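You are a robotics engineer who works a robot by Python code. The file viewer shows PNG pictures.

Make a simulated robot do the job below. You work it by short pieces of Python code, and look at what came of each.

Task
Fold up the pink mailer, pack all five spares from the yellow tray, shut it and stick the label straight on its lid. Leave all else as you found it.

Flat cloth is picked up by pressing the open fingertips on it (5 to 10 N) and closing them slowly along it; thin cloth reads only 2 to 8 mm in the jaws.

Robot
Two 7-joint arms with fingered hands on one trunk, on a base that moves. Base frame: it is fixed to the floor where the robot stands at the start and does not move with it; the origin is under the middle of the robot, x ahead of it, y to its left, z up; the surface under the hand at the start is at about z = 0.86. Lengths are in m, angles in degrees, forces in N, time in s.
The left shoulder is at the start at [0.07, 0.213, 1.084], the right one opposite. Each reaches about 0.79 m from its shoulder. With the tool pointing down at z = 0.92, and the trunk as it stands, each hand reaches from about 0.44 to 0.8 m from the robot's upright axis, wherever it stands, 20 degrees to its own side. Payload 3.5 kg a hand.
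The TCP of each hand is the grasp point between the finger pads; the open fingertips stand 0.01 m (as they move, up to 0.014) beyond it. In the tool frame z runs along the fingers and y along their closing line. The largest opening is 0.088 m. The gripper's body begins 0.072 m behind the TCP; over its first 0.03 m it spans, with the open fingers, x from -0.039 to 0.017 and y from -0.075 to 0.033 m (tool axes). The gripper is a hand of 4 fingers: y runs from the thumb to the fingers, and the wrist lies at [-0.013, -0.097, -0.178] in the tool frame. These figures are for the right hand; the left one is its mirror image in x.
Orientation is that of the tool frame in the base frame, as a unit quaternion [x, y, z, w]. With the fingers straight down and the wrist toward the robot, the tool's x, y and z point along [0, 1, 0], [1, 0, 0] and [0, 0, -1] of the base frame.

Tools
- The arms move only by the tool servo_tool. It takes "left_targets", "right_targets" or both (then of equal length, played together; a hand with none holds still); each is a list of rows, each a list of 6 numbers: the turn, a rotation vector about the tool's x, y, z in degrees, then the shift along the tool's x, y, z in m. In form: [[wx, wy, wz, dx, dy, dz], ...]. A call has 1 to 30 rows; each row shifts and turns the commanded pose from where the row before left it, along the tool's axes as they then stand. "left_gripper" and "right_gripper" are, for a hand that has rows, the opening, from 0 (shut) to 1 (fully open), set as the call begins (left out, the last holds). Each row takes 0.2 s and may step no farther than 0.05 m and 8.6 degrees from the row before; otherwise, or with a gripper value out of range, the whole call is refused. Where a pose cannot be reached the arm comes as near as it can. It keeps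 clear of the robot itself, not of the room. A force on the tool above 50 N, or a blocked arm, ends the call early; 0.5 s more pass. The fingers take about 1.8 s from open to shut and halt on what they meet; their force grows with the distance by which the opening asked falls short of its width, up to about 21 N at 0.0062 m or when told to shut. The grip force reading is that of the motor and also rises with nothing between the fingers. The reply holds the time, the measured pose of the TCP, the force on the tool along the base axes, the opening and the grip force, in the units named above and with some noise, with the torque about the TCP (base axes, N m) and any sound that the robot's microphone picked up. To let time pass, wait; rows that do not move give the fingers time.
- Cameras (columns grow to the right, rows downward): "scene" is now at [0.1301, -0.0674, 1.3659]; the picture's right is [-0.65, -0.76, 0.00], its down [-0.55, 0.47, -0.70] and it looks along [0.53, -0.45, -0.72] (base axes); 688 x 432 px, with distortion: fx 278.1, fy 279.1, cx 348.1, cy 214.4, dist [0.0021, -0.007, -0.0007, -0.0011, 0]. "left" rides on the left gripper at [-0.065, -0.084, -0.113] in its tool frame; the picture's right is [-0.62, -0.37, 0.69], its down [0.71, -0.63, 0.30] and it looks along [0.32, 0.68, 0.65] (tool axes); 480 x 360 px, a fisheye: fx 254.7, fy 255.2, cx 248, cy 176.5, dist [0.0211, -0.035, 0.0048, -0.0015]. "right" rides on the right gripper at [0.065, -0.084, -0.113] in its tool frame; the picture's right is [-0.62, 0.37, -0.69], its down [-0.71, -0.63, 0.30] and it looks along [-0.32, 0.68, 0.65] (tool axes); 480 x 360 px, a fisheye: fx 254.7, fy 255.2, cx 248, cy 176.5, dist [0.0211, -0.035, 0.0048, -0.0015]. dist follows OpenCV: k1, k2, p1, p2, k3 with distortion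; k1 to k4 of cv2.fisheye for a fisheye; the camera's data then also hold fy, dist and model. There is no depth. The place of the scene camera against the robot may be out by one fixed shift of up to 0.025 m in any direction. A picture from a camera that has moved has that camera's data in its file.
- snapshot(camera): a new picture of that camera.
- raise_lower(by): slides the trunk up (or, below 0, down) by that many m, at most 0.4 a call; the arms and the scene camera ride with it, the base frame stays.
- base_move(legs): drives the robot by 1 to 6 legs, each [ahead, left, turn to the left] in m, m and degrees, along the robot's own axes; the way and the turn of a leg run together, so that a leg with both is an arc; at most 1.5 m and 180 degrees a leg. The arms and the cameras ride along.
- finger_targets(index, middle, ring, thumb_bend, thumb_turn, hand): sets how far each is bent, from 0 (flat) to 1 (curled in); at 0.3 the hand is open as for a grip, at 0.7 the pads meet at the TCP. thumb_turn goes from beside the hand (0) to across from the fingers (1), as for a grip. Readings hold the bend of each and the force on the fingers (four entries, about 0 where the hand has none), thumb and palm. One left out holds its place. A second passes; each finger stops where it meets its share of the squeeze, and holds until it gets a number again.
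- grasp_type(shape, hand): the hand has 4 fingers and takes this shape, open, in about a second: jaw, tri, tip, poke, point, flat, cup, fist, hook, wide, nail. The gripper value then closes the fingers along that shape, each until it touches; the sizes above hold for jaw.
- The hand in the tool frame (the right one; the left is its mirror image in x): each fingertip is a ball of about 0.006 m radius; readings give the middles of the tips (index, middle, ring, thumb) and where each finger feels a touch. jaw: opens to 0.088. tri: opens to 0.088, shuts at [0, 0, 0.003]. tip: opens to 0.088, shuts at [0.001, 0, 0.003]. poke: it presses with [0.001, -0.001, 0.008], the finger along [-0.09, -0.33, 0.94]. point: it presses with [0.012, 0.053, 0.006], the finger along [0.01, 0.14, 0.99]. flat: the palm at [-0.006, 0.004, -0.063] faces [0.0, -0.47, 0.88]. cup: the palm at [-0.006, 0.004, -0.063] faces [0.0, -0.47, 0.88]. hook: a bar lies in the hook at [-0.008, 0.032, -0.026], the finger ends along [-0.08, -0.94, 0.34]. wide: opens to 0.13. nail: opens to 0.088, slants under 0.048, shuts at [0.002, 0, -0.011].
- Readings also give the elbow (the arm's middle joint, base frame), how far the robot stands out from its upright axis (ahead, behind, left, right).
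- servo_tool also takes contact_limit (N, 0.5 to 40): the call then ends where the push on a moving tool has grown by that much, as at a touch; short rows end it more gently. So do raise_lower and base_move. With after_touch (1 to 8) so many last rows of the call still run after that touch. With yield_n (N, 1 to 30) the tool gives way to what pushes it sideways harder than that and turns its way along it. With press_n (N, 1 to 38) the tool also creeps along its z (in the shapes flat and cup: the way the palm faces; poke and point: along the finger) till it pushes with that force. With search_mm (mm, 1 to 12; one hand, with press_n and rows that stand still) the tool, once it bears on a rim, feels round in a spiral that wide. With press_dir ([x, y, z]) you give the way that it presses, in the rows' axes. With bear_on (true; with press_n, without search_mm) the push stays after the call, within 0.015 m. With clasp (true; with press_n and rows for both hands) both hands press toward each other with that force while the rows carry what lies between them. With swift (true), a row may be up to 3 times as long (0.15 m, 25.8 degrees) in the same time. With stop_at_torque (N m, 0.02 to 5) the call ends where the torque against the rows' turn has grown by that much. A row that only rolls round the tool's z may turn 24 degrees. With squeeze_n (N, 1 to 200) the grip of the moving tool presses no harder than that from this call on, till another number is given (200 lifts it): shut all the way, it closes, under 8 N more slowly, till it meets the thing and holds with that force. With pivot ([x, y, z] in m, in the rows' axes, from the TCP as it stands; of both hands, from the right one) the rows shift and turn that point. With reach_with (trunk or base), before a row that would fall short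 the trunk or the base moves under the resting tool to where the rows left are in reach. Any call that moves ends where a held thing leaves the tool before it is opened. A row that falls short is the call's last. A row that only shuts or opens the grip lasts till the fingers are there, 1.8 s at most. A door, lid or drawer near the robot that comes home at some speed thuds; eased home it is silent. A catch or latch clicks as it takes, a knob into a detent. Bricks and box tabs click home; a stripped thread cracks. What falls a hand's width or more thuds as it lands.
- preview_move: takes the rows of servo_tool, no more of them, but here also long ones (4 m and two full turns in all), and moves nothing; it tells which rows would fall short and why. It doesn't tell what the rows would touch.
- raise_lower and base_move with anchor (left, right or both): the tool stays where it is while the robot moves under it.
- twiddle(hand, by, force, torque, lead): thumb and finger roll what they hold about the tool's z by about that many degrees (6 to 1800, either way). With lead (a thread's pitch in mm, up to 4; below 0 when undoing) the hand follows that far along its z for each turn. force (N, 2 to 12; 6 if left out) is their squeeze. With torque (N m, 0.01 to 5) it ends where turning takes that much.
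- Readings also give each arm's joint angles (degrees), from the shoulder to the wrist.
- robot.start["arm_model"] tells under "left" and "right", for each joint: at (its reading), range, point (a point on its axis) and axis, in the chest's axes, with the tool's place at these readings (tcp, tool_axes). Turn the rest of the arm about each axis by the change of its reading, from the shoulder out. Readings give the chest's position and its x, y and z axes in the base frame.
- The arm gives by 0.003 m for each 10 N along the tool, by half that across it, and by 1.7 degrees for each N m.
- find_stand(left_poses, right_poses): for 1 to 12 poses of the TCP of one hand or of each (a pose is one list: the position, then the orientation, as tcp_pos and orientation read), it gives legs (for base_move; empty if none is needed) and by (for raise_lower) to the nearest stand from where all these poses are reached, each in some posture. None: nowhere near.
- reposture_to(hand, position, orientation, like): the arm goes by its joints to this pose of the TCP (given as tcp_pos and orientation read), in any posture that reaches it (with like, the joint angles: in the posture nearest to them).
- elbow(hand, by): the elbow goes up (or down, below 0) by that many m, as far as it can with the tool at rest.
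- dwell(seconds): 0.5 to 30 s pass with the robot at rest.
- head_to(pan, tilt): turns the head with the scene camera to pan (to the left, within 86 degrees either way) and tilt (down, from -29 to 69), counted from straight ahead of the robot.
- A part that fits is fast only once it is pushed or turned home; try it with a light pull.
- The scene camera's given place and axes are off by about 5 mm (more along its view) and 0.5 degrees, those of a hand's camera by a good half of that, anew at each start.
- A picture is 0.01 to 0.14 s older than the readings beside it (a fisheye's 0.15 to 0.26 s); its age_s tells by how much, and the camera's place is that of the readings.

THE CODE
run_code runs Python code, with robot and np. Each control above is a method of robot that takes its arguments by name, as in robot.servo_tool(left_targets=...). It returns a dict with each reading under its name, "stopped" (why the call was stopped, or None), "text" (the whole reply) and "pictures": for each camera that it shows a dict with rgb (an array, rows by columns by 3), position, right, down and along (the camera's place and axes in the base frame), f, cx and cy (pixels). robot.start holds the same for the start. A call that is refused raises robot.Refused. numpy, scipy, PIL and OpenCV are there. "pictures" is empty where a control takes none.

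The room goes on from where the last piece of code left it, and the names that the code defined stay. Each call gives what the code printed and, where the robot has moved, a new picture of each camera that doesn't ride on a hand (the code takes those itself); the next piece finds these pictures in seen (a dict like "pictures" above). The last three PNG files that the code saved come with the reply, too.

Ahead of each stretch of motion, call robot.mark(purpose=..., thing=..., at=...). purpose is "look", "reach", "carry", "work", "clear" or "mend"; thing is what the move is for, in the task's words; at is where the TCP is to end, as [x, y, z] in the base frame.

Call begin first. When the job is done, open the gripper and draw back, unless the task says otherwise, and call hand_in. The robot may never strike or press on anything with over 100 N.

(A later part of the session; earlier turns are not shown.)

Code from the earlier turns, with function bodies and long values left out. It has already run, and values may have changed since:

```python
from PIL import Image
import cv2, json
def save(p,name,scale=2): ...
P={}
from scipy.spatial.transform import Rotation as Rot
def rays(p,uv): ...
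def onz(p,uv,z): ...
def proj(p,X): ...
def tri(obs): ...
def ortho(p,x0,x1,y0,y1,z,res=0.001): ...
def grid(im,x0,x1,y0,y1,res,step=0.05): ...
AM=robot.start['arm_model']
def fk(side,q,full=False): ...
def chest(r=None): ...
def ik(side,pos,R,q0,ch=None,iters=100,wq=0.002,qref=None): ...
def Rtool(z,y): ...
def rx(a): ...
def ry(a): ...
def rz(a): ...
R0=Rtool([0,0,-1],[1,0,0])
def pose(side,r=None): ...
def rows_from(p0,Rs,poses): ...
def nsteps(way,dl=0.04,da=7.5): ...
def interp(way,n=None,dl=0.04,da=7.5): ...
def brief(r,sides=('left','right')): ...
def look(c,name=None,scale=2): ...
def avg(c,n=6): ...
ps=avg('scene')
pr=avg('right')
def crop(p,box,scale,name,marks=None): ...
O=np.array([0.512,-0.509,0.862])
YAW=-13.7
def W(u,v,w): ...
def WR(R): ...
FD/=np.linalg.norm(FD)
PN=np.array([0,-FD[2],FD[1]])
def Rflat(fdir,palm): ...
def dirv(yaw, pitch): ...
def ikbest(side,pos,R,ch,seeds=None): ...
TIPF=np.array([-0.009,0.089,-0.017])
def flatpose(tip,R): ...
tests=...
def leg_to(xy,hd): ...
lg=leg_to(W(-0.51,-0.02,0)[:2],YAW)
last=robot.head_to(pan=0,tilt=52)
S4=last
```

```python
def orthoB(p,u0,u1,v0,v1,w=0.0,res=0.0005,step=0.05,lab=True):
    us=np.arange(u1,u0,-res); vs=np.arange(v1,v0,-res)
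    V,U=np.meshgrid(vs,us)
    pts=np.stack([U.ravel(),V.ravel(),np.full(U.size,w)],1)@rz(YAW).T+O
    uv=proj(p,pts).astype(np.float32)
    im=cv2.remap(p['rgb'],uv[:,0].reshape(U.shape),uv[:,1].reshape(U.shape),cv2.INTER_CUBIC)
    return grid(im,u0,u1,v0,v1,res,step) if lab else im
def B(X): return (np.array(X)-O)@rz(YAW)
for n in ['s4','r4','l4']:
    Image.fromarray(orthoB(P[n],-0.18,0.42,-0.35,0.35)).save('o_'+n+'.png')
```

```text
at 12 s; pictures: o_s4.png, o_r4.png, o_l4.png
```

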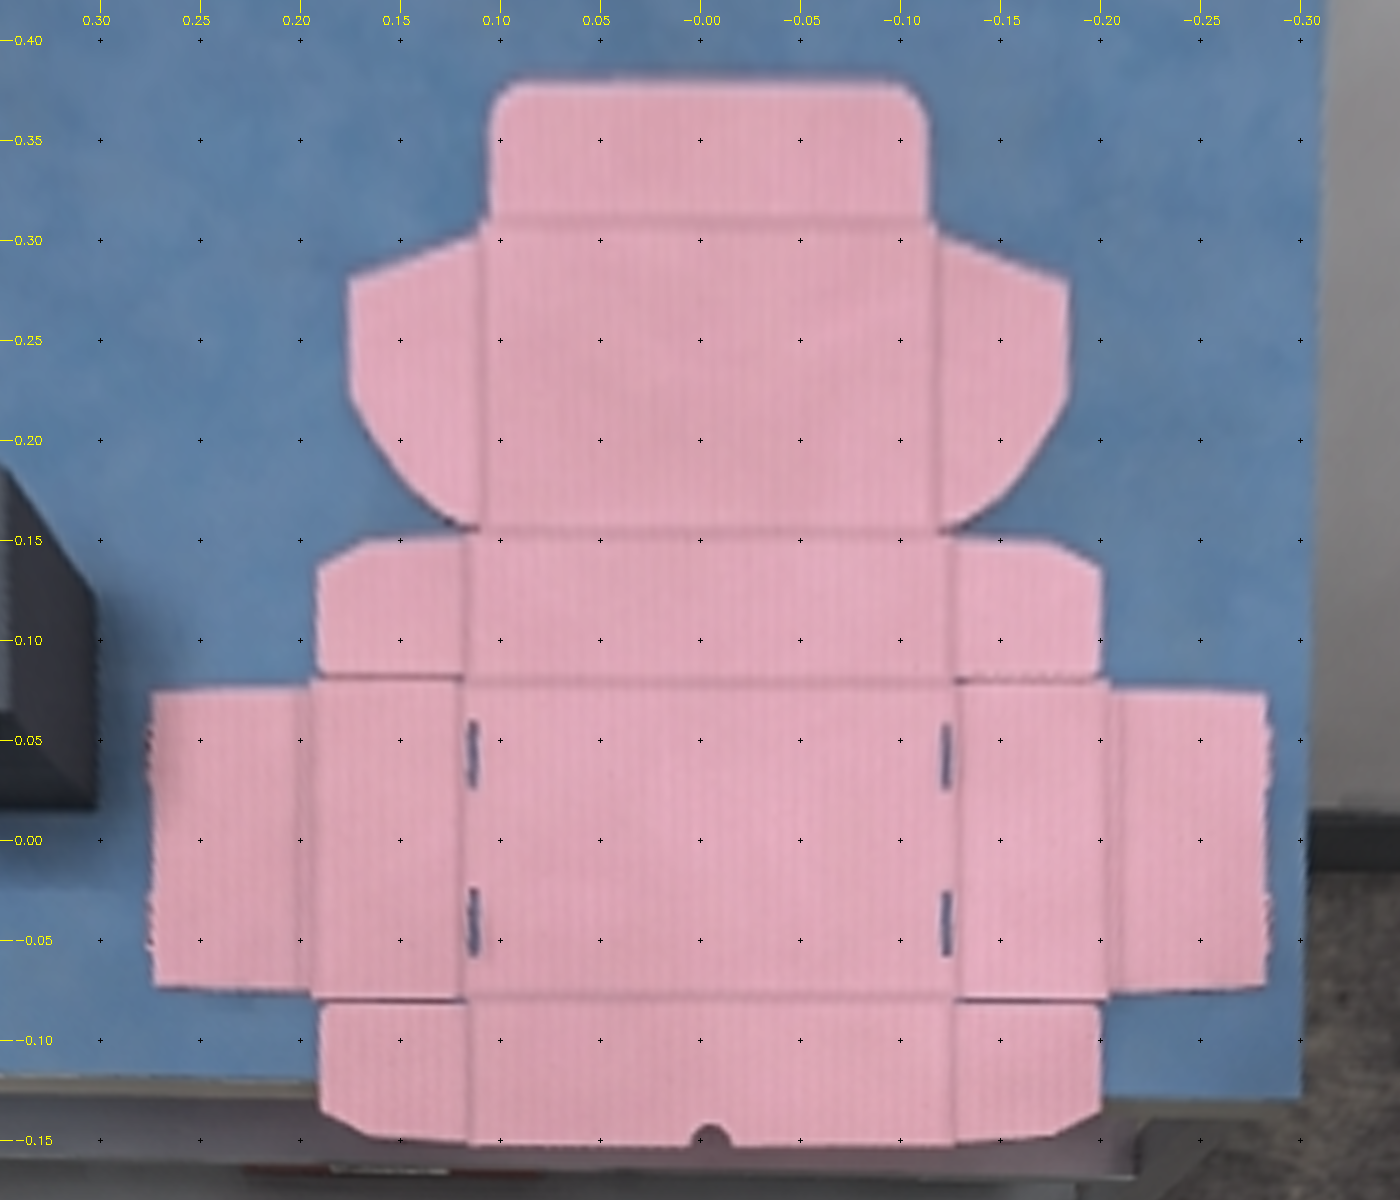

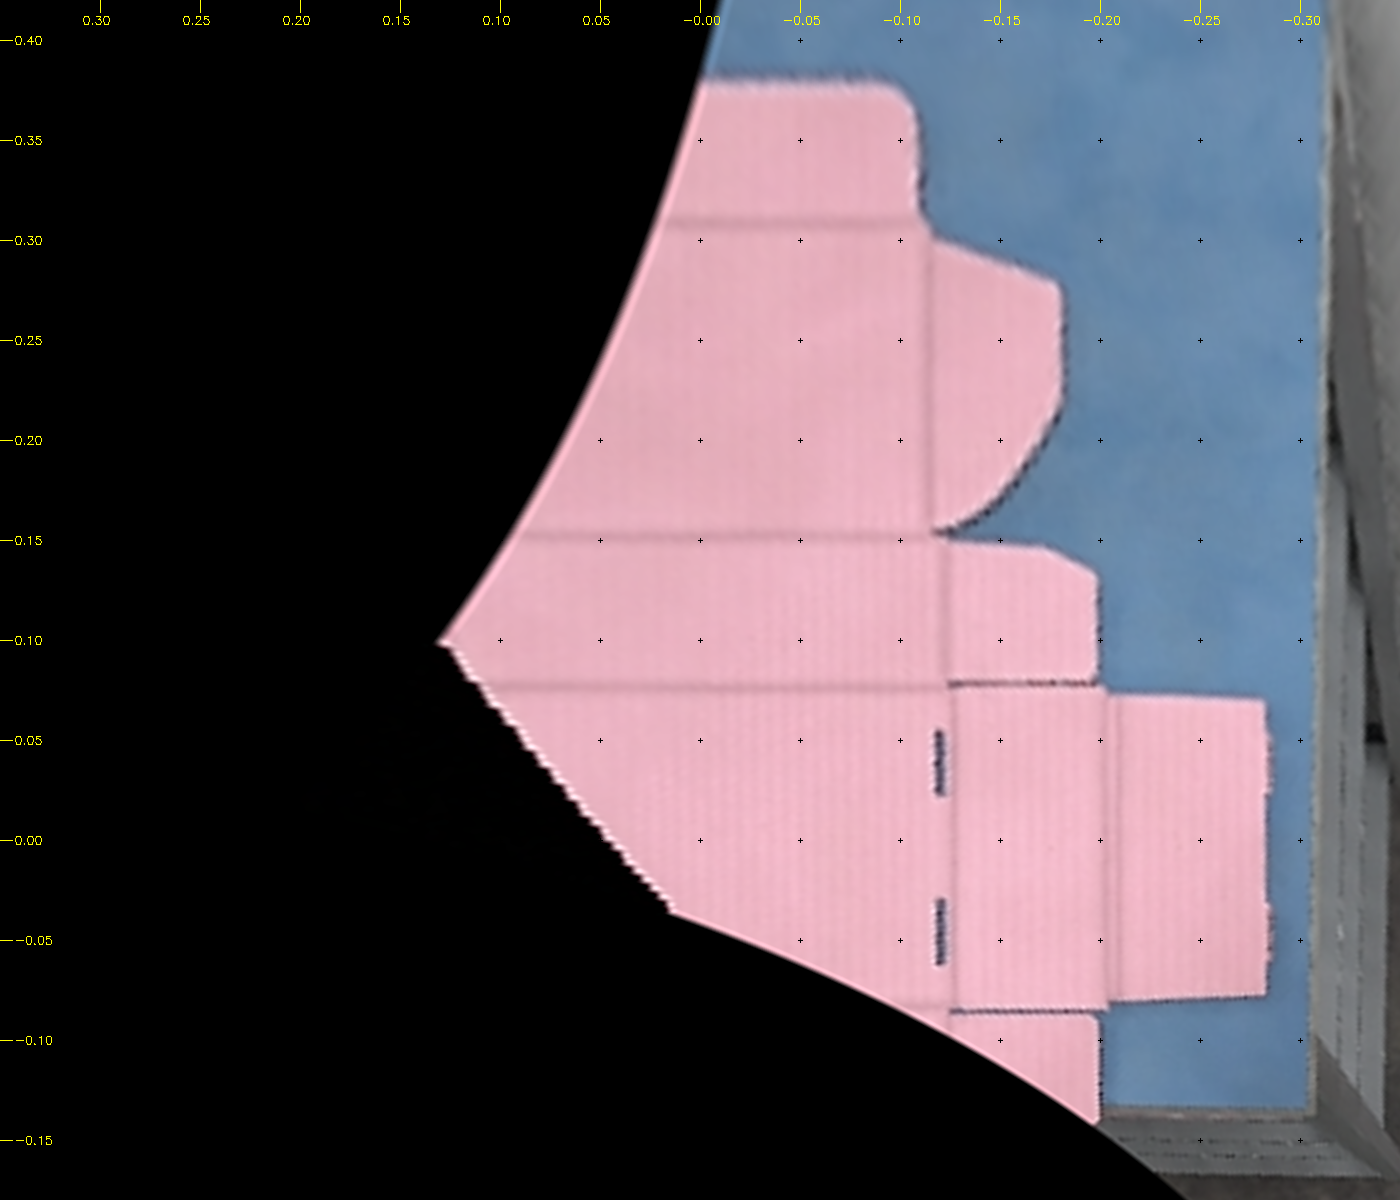

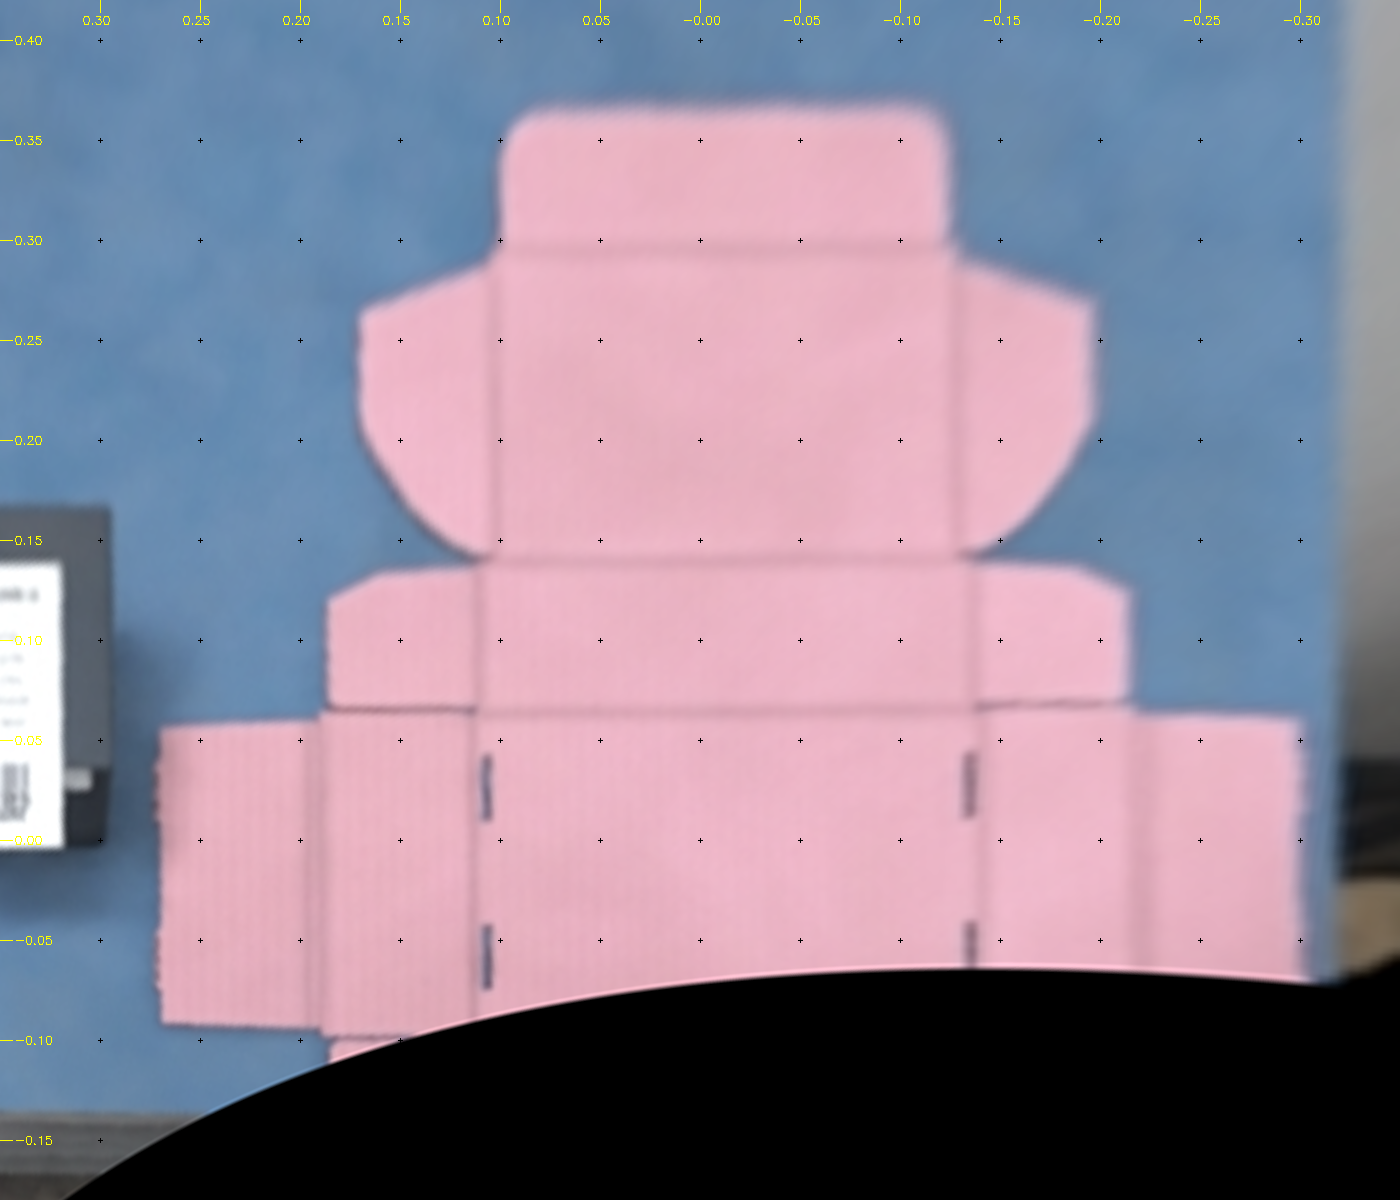

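```python
feat=[(0.042,0.113),(-0.041,0.113),(0.042,-0.123),(-0.042,-0.123),(0.074,0.273),(-0.072,0.273),(0.073,-0.283),(-0.073,-0.283),
(0.28,0.175),(0.278,-0.184),(0.372,0.098),(0.372,-0.108),(0.156,0.113),(0.155,-0.122),(0.078,0.192),(0.078,-0.202),(-0.079,0.192),(-0.079,-0.202),(-0.147,-0.005),(0.14,0.185),(0.14,-0.195),(-0.14,0.185),(-0.14,-0.195),(0.305,0.108),(0.305,-0.117)]
bx=(-0.2,0.44,-0.36,0.36); res=0.001
def pinkness(im):
    im=im.astype(np.float32); return cv2.GaussianBlur(im[...,0]-0.6*im[...,2],(0,0),1.2)
ref=pinkness(orthoB(P['s4'],*bx,res=res,lab=False))
obs=[]
for n in ['s4','scene','s3','r3','r4','l4','left']:
    im=pinkness(orthoB(P[n],*bx,res=res,lab=False)); cnt=0; sh=[]
    for i,(u,v) in enumerate(feat):
        a=int(round((bx[1]-u)/res)); b_=int(round((bx[3]-v)/res)); h=22; s=24
        if a-h-s<0 or b_-h-s<0: continue
        m=cv2.matchTemplate(im[a-h-s:a+h+s+1,b_-h-s:b_+h+s+1],ref[a-h:a+h+1,b_-h:b_+h+1],cv2.TM_CCOEFF_NORMED)
        y,x=np.unravel_index(m.argmax(),m.shape)
        if m.max()<0.88 or min(x,y)==0 or x==m.shape[1]-1 or y==m.shape[0]-1: continue
        dx=0.5*(m[y,x-1]-m[y,x+1])/(m[y,x-1]-2*m[y,x]+m[y,x+1]); dy=0.5*(m[y-1,x]-m[y+1,x])/(m[y-1,x]-2*m[y,x]+m[y+1,x])
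        du=-(y+dy-s)*res; dv=-(x+dx-s)*res
        uv=proj(P[n],W(u+du,v+dv,0))[0]; H_,W_=P[n]['rgb'].shape[:2]
        if min(uv)<8 or uv[0]>W_-8 or uv[1]>H_-8: continue
        obs.append((n,i,uv)); sh.append((i,round(du*1000),round(dv*1000)))
    print(n,sh)
def tips(side,r=None):
    r=r or last; p,R=pose(side,r); return p+np.array(r[side+'_fingertips'])@R.T
crop(P['l4'],(170,130,350,330),5,'a.png',[[t] for t in tips('left',S4)])
crop(P['r4'],(160,130,340,330),5,'b.png',[[t] for t in tips('right',S4)])
crop(P['s4'],(40,100,160,210),7,'c1.png',[[t] for t in tips('left',S4)])
crop(P['s4'],(590,120,688,230),7,'c2.png',[[t] for t in tips('right',S4)])
Image.fromarray(np.hstack([np.array(Image.open('c1.png')),np.array(Image.open('c2.png'))])).save('c.png')
```

```text
s4 [(0, 0, 0), (1, 0, 0), (2, 0, 0), (3, 0, 0), (4, 0, 0), (5, 0, 0), (6, 0, 0), (7, 0, 0), (8, 0, 0), (9, 0, 0), (10, 0, 0), (11, 0, 0), (12, 0, 0), (13, 0, 0), (14, 0, 0), (15, 0, 0), (16, 0, 0), (17, 0, 0), (18, 0, 0), (19, 0, 0), (20, 0, 0), (21, 0, 0), (22, 0, 0), (23, 0, 0), (24, 0, 0)]
scene [(0, -3, 1), (1, -2, 2), (3, -1, 1), (4, -3, 1), (5, -3, 1), (6, 0, 1), (7, -1, 1), (8, -1, -1), (10, 0, -1), (11, 1, -2), (12, -2, -1), (13, -1, 1), (14, -2, 1), (16, -3, 2), (17, -2, 1), (18, -2, 2), (19, -2, 0), (20, 6, 16), (21, -4, 1), (22, -2, 1), (23, -1, 0), (24, 1, -1)]
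s3 [(0, -9, 7), (1, -8, 8), (4, -9, 5), (5, -7, 6), (8, -10, 5), (10, -12, 6), (11, -13, 9), (12, -9, 8), (14, -8, 6), (16, -7, 7), (19, -9, 6), (21, -7, 7), (23, -11, 7), (24, -11, 13)]
r3 [(0, -7, 3), (1, -8, 3), (4, -7, 6), (5, -8, 6), (6, -7, 0), (8, -6, 4), (10, -6, 3), (12, -6, 5), (14, -7, 4), (15, -7, 0), (16, -9, 4), (17, -8, 0), (18, -9, 1), (19, -6, 4), (21, -9, 4), (23, -6, 3)]
r4 [(2, -3, 3), (3, -4, 3), (6, -3, 0), (7, -4, -1), (9, -1, 3), (11, 0, 5), (13, -2, 3), (15, -3, 2), (17, -5, 1), (20, -3, 2), (24, -1, 4)]
l4 [(0, -17, -7), (1, -17, -6), (2, -14, -11), (4, -17, -4), (5, -19, -4), (6, -12, -16), (8, -16, -5), (9, -11, -12), (10, -15, -6), (11, -11, -11), (12, -15, -5), (13, -13, -10), (14, -16, -5), (15, -12, -14), (19, -16, -5), (20, -12, -14), (23, -15, -5), (24, -12, -10)]
left [(4, -11, -8), (8, -7, -9), (12, -8, -9), (14, -10, -9), (19, -9, -9)]
at 12 s; pictures: c1.png, c2.png, c.png
```

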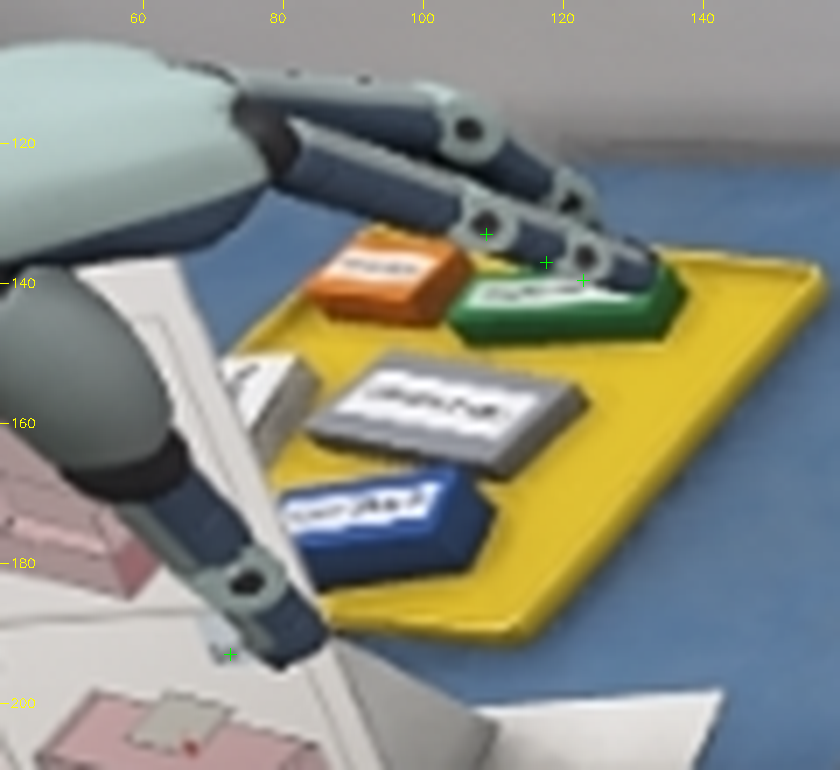

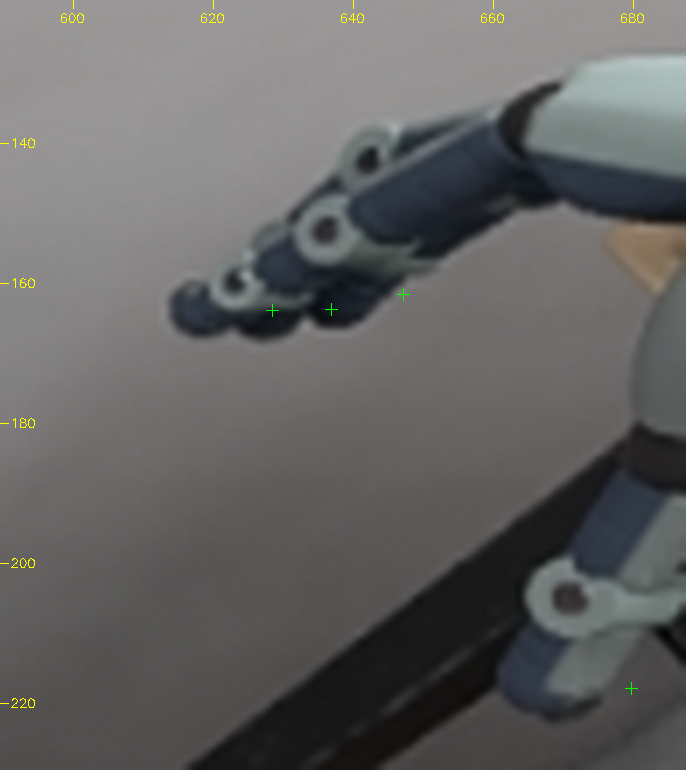

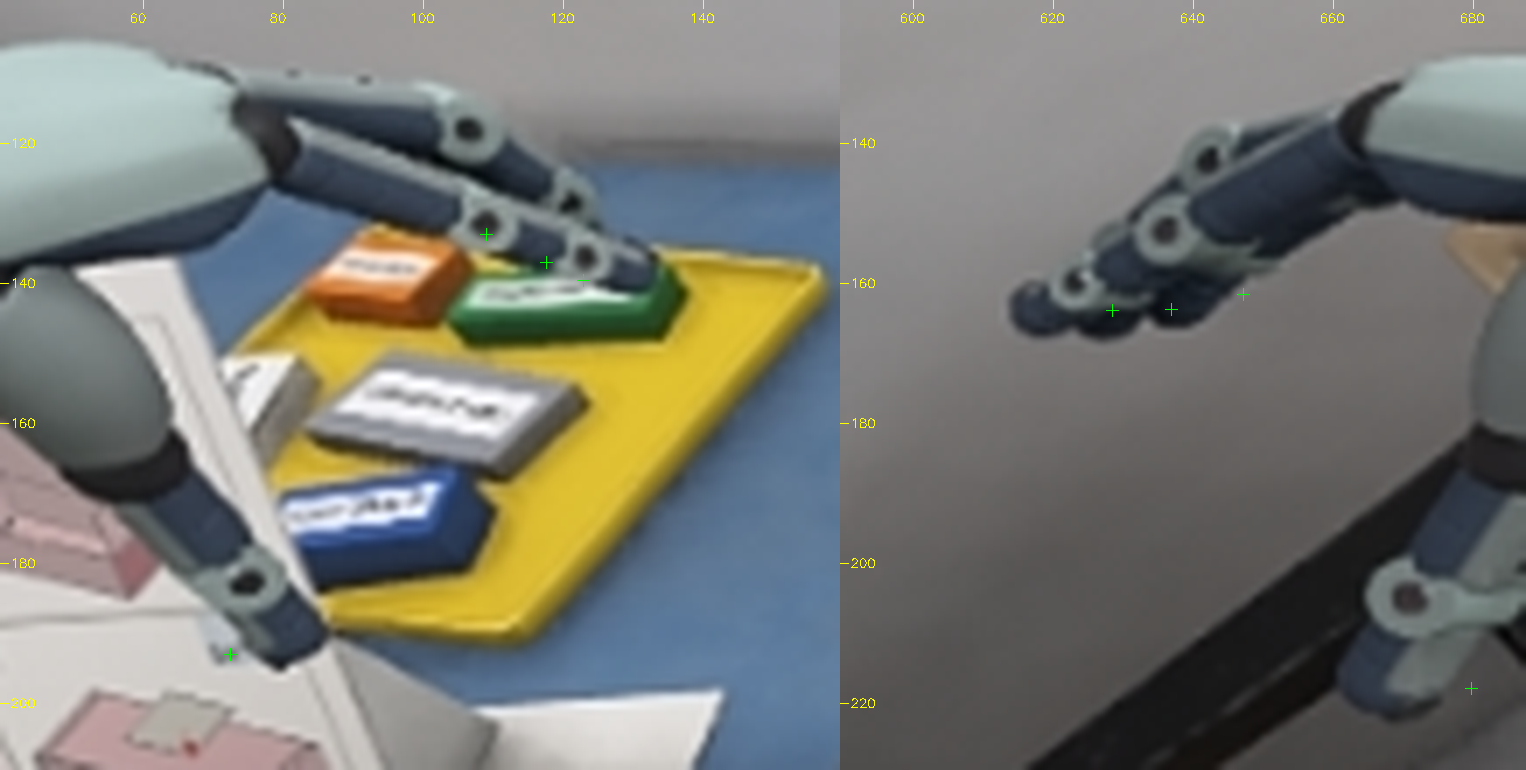

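View /workdir/runs/start0/a.png

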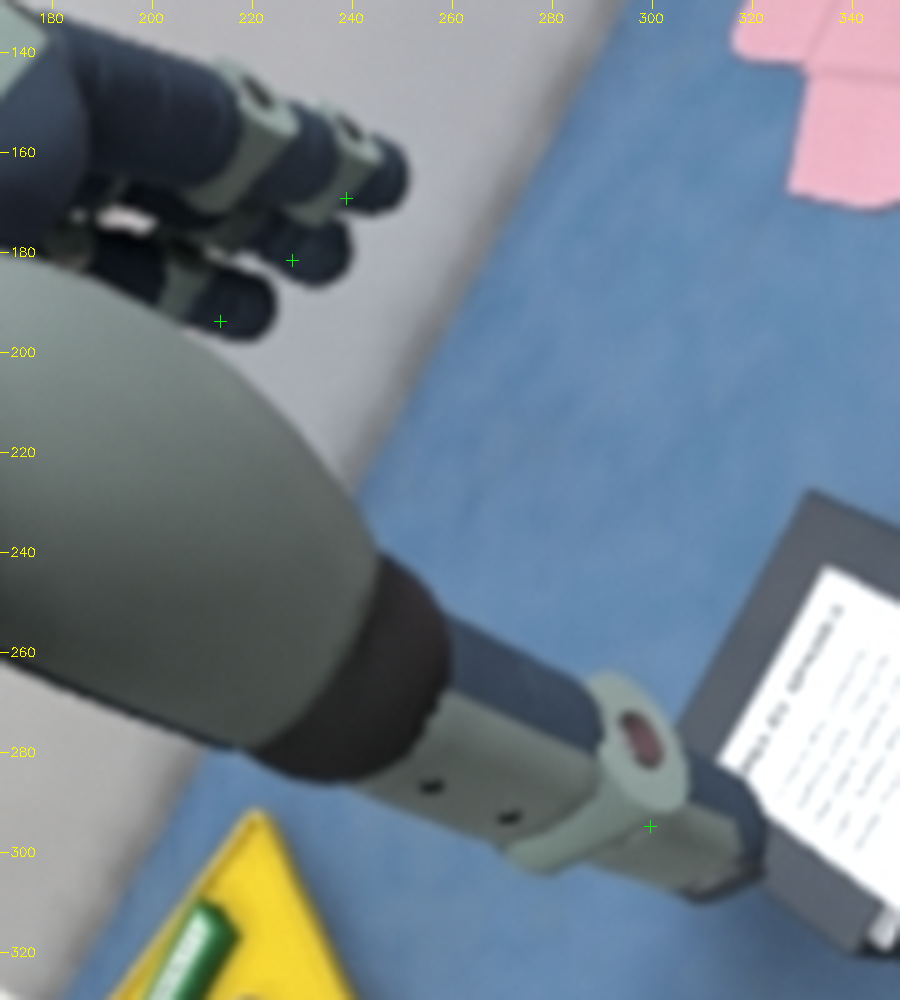

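View /workdir/runs/start0/b.png

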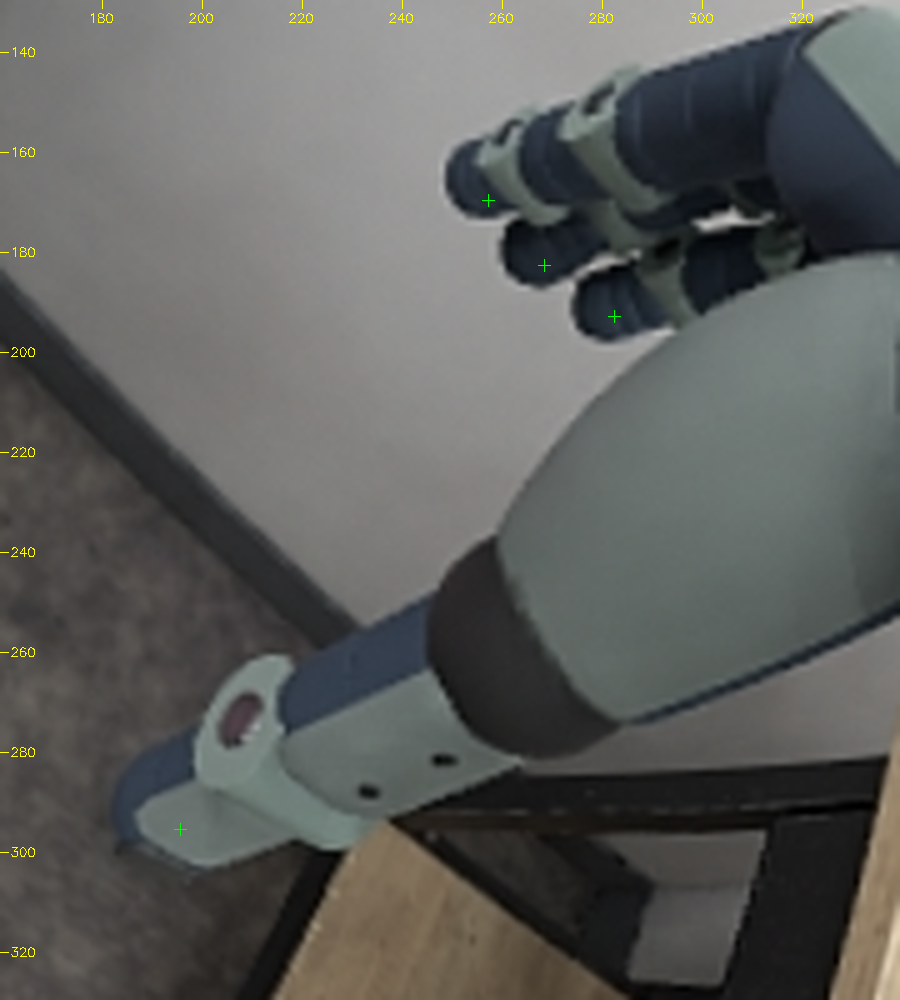

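```python
from scipy.optimize import least_squares
camof={'s4':'scene','scene':'scene','s3':'scene','r3':'right','r4':'right','l4':'left','left':'left'}
head={'s4':-14.2,'scene':-0.1,'s3':-0.1}
def corr(p,x,shift=None,hd=0):
    q=dict(p); A=np.stack([p['right'],p['down'],p['along']],1)
    q['position']=p['position']+A@x[:3]+(rz(hd)@shift if shift is not None else 0)
    A2=A@Rot.from_rotvec(x[3:6]).as_matrix(); q['right'],q['down'],q['along']=A2.T
    q['f']=p['f']*(1+x[6]); q['fy']=p['fy']*(1+x[6]); return q
obs=[o for o in obs if (o[0],o[1]) not in [('scene',20),('s3',24)]]
tl=tips('left',S4); tr=tips('right',S4); tl0=tips('left',robot.start); tr0=tips('right',robot.start)
tobs=[('l4',tl[0],(244,164.7),1.2),('l4',tl[1],(232.7,179.5),1.2),('l4',tl[2],(217.8,190.5),1.2),('l4',tl[3],(310,296),4),
('r4',tr[0],(256,165.3),1.2),('r4',tr[1],(267,179.5),1.2),('r4',tr[2],(281.2,190.7),1.2),('r4',tr[3],(195,290),4),
('s4',tl[0],(129.5,137.5),1.5),('s4',tl[3],(80.5,189.5),1.5),('s4',tr[0],(618,163.5),1.5),('s4',tr[1],(627.5,163.8),1.5),('s4',tr[2],(637.5,162),1.5),('s4',tr[3],(667,216),1.5),
('scene',tr0[0],(372.5,141.7),1),('scene',tr0[3],(414,163.8),1),('scene',tl0[3],(198,213),1)]
names=list(camof); F0=np.array(feat)
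def unpack(x):
    cal={'scene':x[0:7],'left':x[7:14],'right':x[14:21]}; sh=x[21:24]; g=x[24:29]; J=x[29:].reshape(-1,6)
    pics={n:corr(P[n],cal[camof[n]]+np.r_[J[k],0],sh if camof[n]=='scene' else None,head.get(n,0)) for k,n in enumerate(names)}
    X=np.c_[F0*(1+g[4]),np.zeros(len(F0))]@rz(YAW+g[3]).T+O+g[:3]
    return cal,sh,g,J,pics,X
def resid(x):
    cal,sh,g,J,pics,X=unpack(x); r=[]
    for n in names:
        oo=[o for o in obs if o[0]==n]
        r.append(((proj(pics[n],X[[o[1] for o in oo]])-np.array([o[2] for o in oo]))/0.5).ravel())
    for n,Xt,uv,s in tobs: r.append((proj(pics[n],Xt)[0]-uv)/s)
    d=np.radians
    r+= [cal['scene']/np.array([.004,.004,.008,d(.5),d(.5),d(.5),.003]),cal['left']/np.array([.003,.003,.004,d(.4),d(.4),d(.4),.003]),cal['right']/np.array([.003,.003,.004,d(.4),d(.4),d(.4),.003]),sh/0.012,(J/np.array([.001,.001,.001,d(.12),d(.12),d(.12)])).ravel()]
    return np.concatenate(r)
sol=least_squares(resid,np.zeros(29+6*len(names)),loss='soft_l1',x_scale=0.001)
cal,sh,g,J,pics,X=unpack(sol.x)
np.set_printoptions(precision=4,suppress=True,linewidth=160)
print(cal,sh,g); print(J); print(np.sqrt(np.mean(sol.fun**2)))
for n,Xt,uv,s in tobs: print(n,np.round(proj(pics[n],Xt)[0]-uv,1))
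```

```text
{'scene': array([ 0.0005, -0.0002, -0.0033, -0.003 , -0.003 , -0.0051,  0.0012]), 'left': array([-0.0029,  0.0013,  0.0061, -0.0022, -0.009 ,  0.0036, -0.0015]), 'right': array([ 0.0001,  0.0028, -0.0006,  0.0013,  0.0031, -0.0038,  0.0006])} [-0.0087 -0.0007  0.0068] [-0.0077  0.001   0.0008  0.3034  0.0091]
[[ 0.0005  0.0003  0.0004  0.0006  0.0017  0.0003]
 [-0.0001 -0.0001 -0.0002 -0.0021 -0.0008  0.0009]
 [-0.0003 -0.0003 -0.0002  0.0008 -0.0008 -0.0019]
 [-0.      0.0004  0.0004  0.0014  0.0002 -0.0002]
 [ 0.     -0.0002 -0.0005 -0.0012  0.     -0.0001]
 [ 0.0004  0.0003  0.0004 -0.0006  0.      0.0012]
 [-0.0007 -0.0001 -0.0001  0.0004 -0.0005 -0.0008]]
0.4322086481054687
l4 [0.1 1.3]
l4 [ 0.2 -0.6]
l4 [0.2 1.1]
l4 [-0.4  0. ]
r4 [0.1 0.6]
r4 [ 0.3 -0.5]
r4 [ 0.  -1.3]
r4 [-0.8 -0.2]
s4 [-0.3  0.7]
s4 [0.2 0.1]
s4 [1.7 0.4]
s4 [0.4 0.1]
s4 [ 0.5 -0.1]
s4 [0.6 0.3]
scene [-0.2 -0.1]
scene [-0.9  0. ]
scene [ 0.8 -1.1]
at 12 s; pictures: none, as the robot has not moved
```

```python
CAL=cal; SH=sh
O=O+g[:3]+rz(YAW+g[3])@np.array([0,-0.005,0]); YAW=YAW+g[3]; print(O,YAW)
def fix(p,c,hd=None):
    return corr(p,CAL[c],SH if c=='scene' else None,last['robot x, y, heading'][2] if hd is None else hd)
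def look(c,name=None,scale=2,n=1):
    ps=[robot.snapshot(camera=c)['pictures'][c] for i in range(n)]
    p=fix(ps[-1],c)
    if n>1:
        p['rgb']=np.mean([q['rgb'].astype(float) for q in ps],0).round().astype(np.uint8)
        p['position']=np.mean([fix(q,c)['position'] for q in ps],0)
    if name: P[name]=p; save(p,name+'.png',scale)
    return p
Q=pics
print('table corner',B(onz(Q['s4'],(935/2,586/2),0.861)),B(onz(Q['s4'],(200/2,578/2),0.861)),B(onz(Q['s4'],(852/2,255/2),0.861)))
print('other bench',[B(onz(Q['r4'],uv,z)) for z in (0.8,0.9) for uv in [(690/2,525/2),(640/2,715/2)]])
robot.mark(purpose='reach',thing='front wall of the pink mailer',at=list(W(-0.2,-0.1,0)))
last=robot.grasp_type(shape='flat',hand='right'); print(last['right_fingertips'],last['right_bend'])
```

```text
[ 0.5031 -0.5129  0.8628] -13.396631702384674
table corner [[-0.1302 -0.2985 -0.0018]] [[-0.1149  0.5329 -0.0018]] [[ 0.4874 -0.3157 -0.0018]]
other bench [array([[ 0.4295, -1.2712, -0.0628]]), array([[-0.0166, -1.2481, -0.0628]]), array([[ 0.3041, -1.0915,  0.0372]]), array([[-0.0525, -1.0731,  0.0372]])]
[[0.0094, 0.0763, -0.0163], [-0.0084, 0.0854, -0.0127], [-0.0273, 0.0771, -0.0147], [0.0407, 0.0444, -0.0382]] [0.03, 0.03, 0.05, 0.33, 0.12]
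at 13 s; pictures: scene
```

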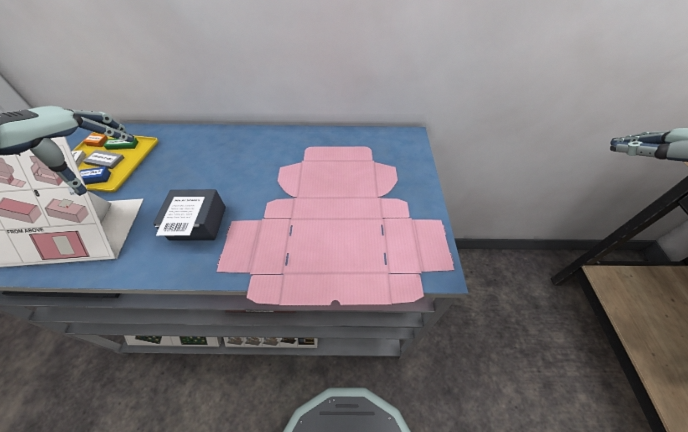

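```python
TIPR=np.array([-0.0084,0.0854,-0.0127]); TIPL=TIPR*[-1,1,1]
def fp(tip,R,off=None):
    off=TIPR if off is None else np.array(off)
    return W(*tip)-WR(R)@off,WR(R)
def tp(pos,R): return W(*pos),WR(R)
def plan(left=None,right=None,dl=0.04,da=7.5,start=None,n=0):
    ways={s:[(start or {}).get(s) or pose(s)]+list(w) for s,w in (('left',left),('right',right)) if w}
    n=max([n]+[len(interp(w,dl=dl,da=da)) for w in ways.values()])
    return {s+'_targets':rows_from(np.array(w[0][0]),w[0][1],interp(w,n,dl,da)) for s,w in ways.items()}
def prev(pl):
    t=robot.preview_move(**pl)['text']; print(len(list(pl.values())[0]),'rows:',[l for l in t.split('\n') if 'fingertips' not in l])
def run(pl,quiet=False,**kw):
    global last
    last=robot.servo_tool(**pl,**kw)
    if not quiet: show()
    return last
def show():
    r=last; print('t',r['time'],'stopped:',r['stopped'])
    for s in ('left','right'):
        print(' ',s,'tcpB',B(r[s+'_tcp_pos']),'F_B',np.round(np.array(r[s+'_ft_force'])@rz(YAW),1),'w',r[s+'_width'],'ff',r[s+'_finger forces'],'q',np.round(r[s+'_joint angles']).astype(int))
        print('     tips',B(tips(s)).round(4).tolist())
    known=('time','left_','right_','trunk travel','robot x','stands out','chest ','head pan')
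    for l in r['text'].split('\n'):
        if l.strip() and not l.startswith(known): print('  !',l)
Rh=rz(-65)@R0
Rf=Rflat(dirv(40,15),[0,0,-1])
pl=plan(left=[tp([0.0,0.12,0.12],rz(-58)@ry(-3)@R0),tp([0.0,0.075,0.022],Rh)],
        right=[fp([-0.14,-0.22,0.13],Rflat(dirv(30,20),[0,0,-1])),fp([-0.185,-0.09,0.02],Rf),fp([-0.18,-0.065,-0.016],Rf)])
prev(pl)
```

```text
13 rows: ['right hand would fall short: row 5, 6, 7, 8, 9, 10, 11, 12, 13 (row 5: joint 4 at its end (1 is at the shoulder); short by 0.041 m and 4.0 degrees; another posture of the arm reaches the last pose; with reach_with the robot looks for a place from which the rows are in reach)']
at 13 s; pictures: scene
```

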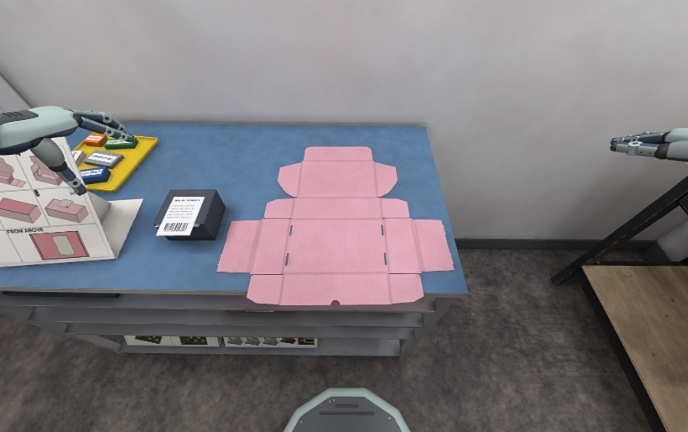

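```python
def qinfo(side,q):
    T,A,pts,axs=fk(side,q,True); c,C=chest()
    return 'q %s elbow %s wrist %s'%(np.round(q).astype(int),B(c+C@pts[3]).round(2),B(c+C@pts[5]).round(2))
for yaw in [40,50,60]:
    Rf=Rflat(dirv(yaw,15),[0,0,-1])
    tgt=fp([-0.17,-0.065,-0.016],Rf)
    q,e,ea,mg=ikbest('right',*tgt,chest()); print(yaw,qinfo('right',q),e,mg)
    q,e,ea=ik('right',*tgt,last['right_joint angles']); print('  near',qinfo('right',q),e)
    pl=plan(right=[fp([-0.11,-0.36,0.12],Rflat(dirv(yaw-15,22),[0,0,-1])),fp([-0.17,-0.16,0.03],Rf),tgt]); prev(pl)
```

```text
40 q [  63   46   30  142  -66   44 -152] elbow [-0.26 -0.44  0.2 ] wrist [-0.33 -0.21  0.1 ] 0.0004789452181917271 2.0000000000000284
  near q [  70   34   16  142  -82   45 -151] elbow [-0.22 -0.39  0.21] wrist [-0.33 -0.21  0.1 ] 0.0002318757946933563
15 rows: ['right hand would fall short: row 9, 10, 11, 12, 13, 14, 15 (row 9: joint 4 at its end (1 is at the shoulder); short by 0.035 m and 2.0 degrees; another posture of the arm reaches the last pose; with reach_with the robot looks for a place from which the rows are in reach)']
50 q [  74   57   33  140  -34   35 -134] elbow [-0.28 -0.48  0.25] wrist [-0.3  -0.23  0.1 ] 1.9989585595207634e-05 4.239968784812902
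  near q [  86   18   -6  139  -82   37 -130] elbow [-0.16 -0.33  0.28] wrist [-0.3  -0.23  0.1 ] 0.00011743228964011035
14 rows: ['every row is in reach']
60 q [  88   57   27  136  -22   23 -126] elbow [-0.27 -0.48  0.29] wrist [-0.27 -0.25  0.1 ] 1.2025219144601463e-05 8.162498594546719
  near q [  94   12  -14  134  -76   27 -119] elbow [-0.15 -0.31  0.32] wrist [-0.27 -0.25  0.1 ] 7.400228636391174e-05
15 rows: ['every row is in reach']
at 13 s; pictures: scene
```

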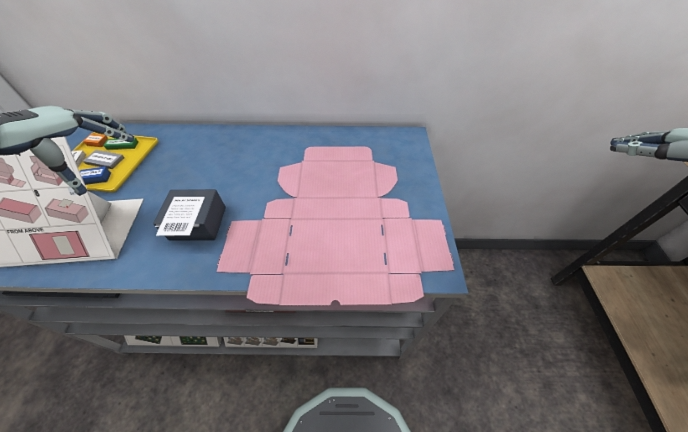

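```python
Rf=Rflat(dirv(52,13),[0,0,-1])
pl=plan(left=[tp([0.0,0.12,0.12],rz(-58)@ry(-3)@R0),tp([0.0,0.075,0.022],Rh)],
        right=[fp([-0.11,-0.36,0.12],Rflat(dirv(40,22),[0,0,-1])),fp([-0.176,-0.17,0.025],Rf),fp([-0.178,-0.075,-0.021],Rf),fp([-0.149,-0.04,-0.021],Rf)],n=18)
t=robot.preview_move(**pl)['text']; print(t[:200])
if 'every row' in t:
    run(pl)
    look('right','r5'); look('left','l5')
```

```text
every row is in reach
left fingertips at the last pose, as now bent (base frame): [[0.526, -0.489, 0.883], [0.54, -0.488, 0.882], [0.554, -0.485, 0.885], [0.511, -0.391, 0.884]]
right fingertips at th
t 17.9 stopped: None
  left tcpB [0.0035 0.0724 0.0215] F_B [1.  0.  0.4] w 0.0876 ff [0.0, 0.1, 0.0, 0.1, 0.0, 0.0] q [104  38  54  99  24  -8 -90]
     tips [[0.0196, 0.0257, 0.0192], [0.0324, 0.0305, 0.0185], [0.0455, 0.0367, 0.022], [-0.0183, 0.1178, 0.0202]]
  right tcpB [-0.2063 -0.0978 -0.0575] F_B [-1.  -0.5 -0.1] w 0.0001 ff [0.1, 0.0, 0.7, 0.0, 0.0, 0.0] q [  86   29   10  134  -60   37 -126]
     tips [[-0.17, -0.034, -0.0164], [-0.1488, -0.0386, -0.0181], [-0.1393, -0.0579, -0.0165], [-0.211, -0.0496, -0.0057]]
  ! left joints allow a turn about the tool's z of: [150.0, -160.0]
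  ! right joints allow a turn about the tool's z of: [30.0, -120.0]
at 18 s; pictures: scene, r5.png, l5.png
```

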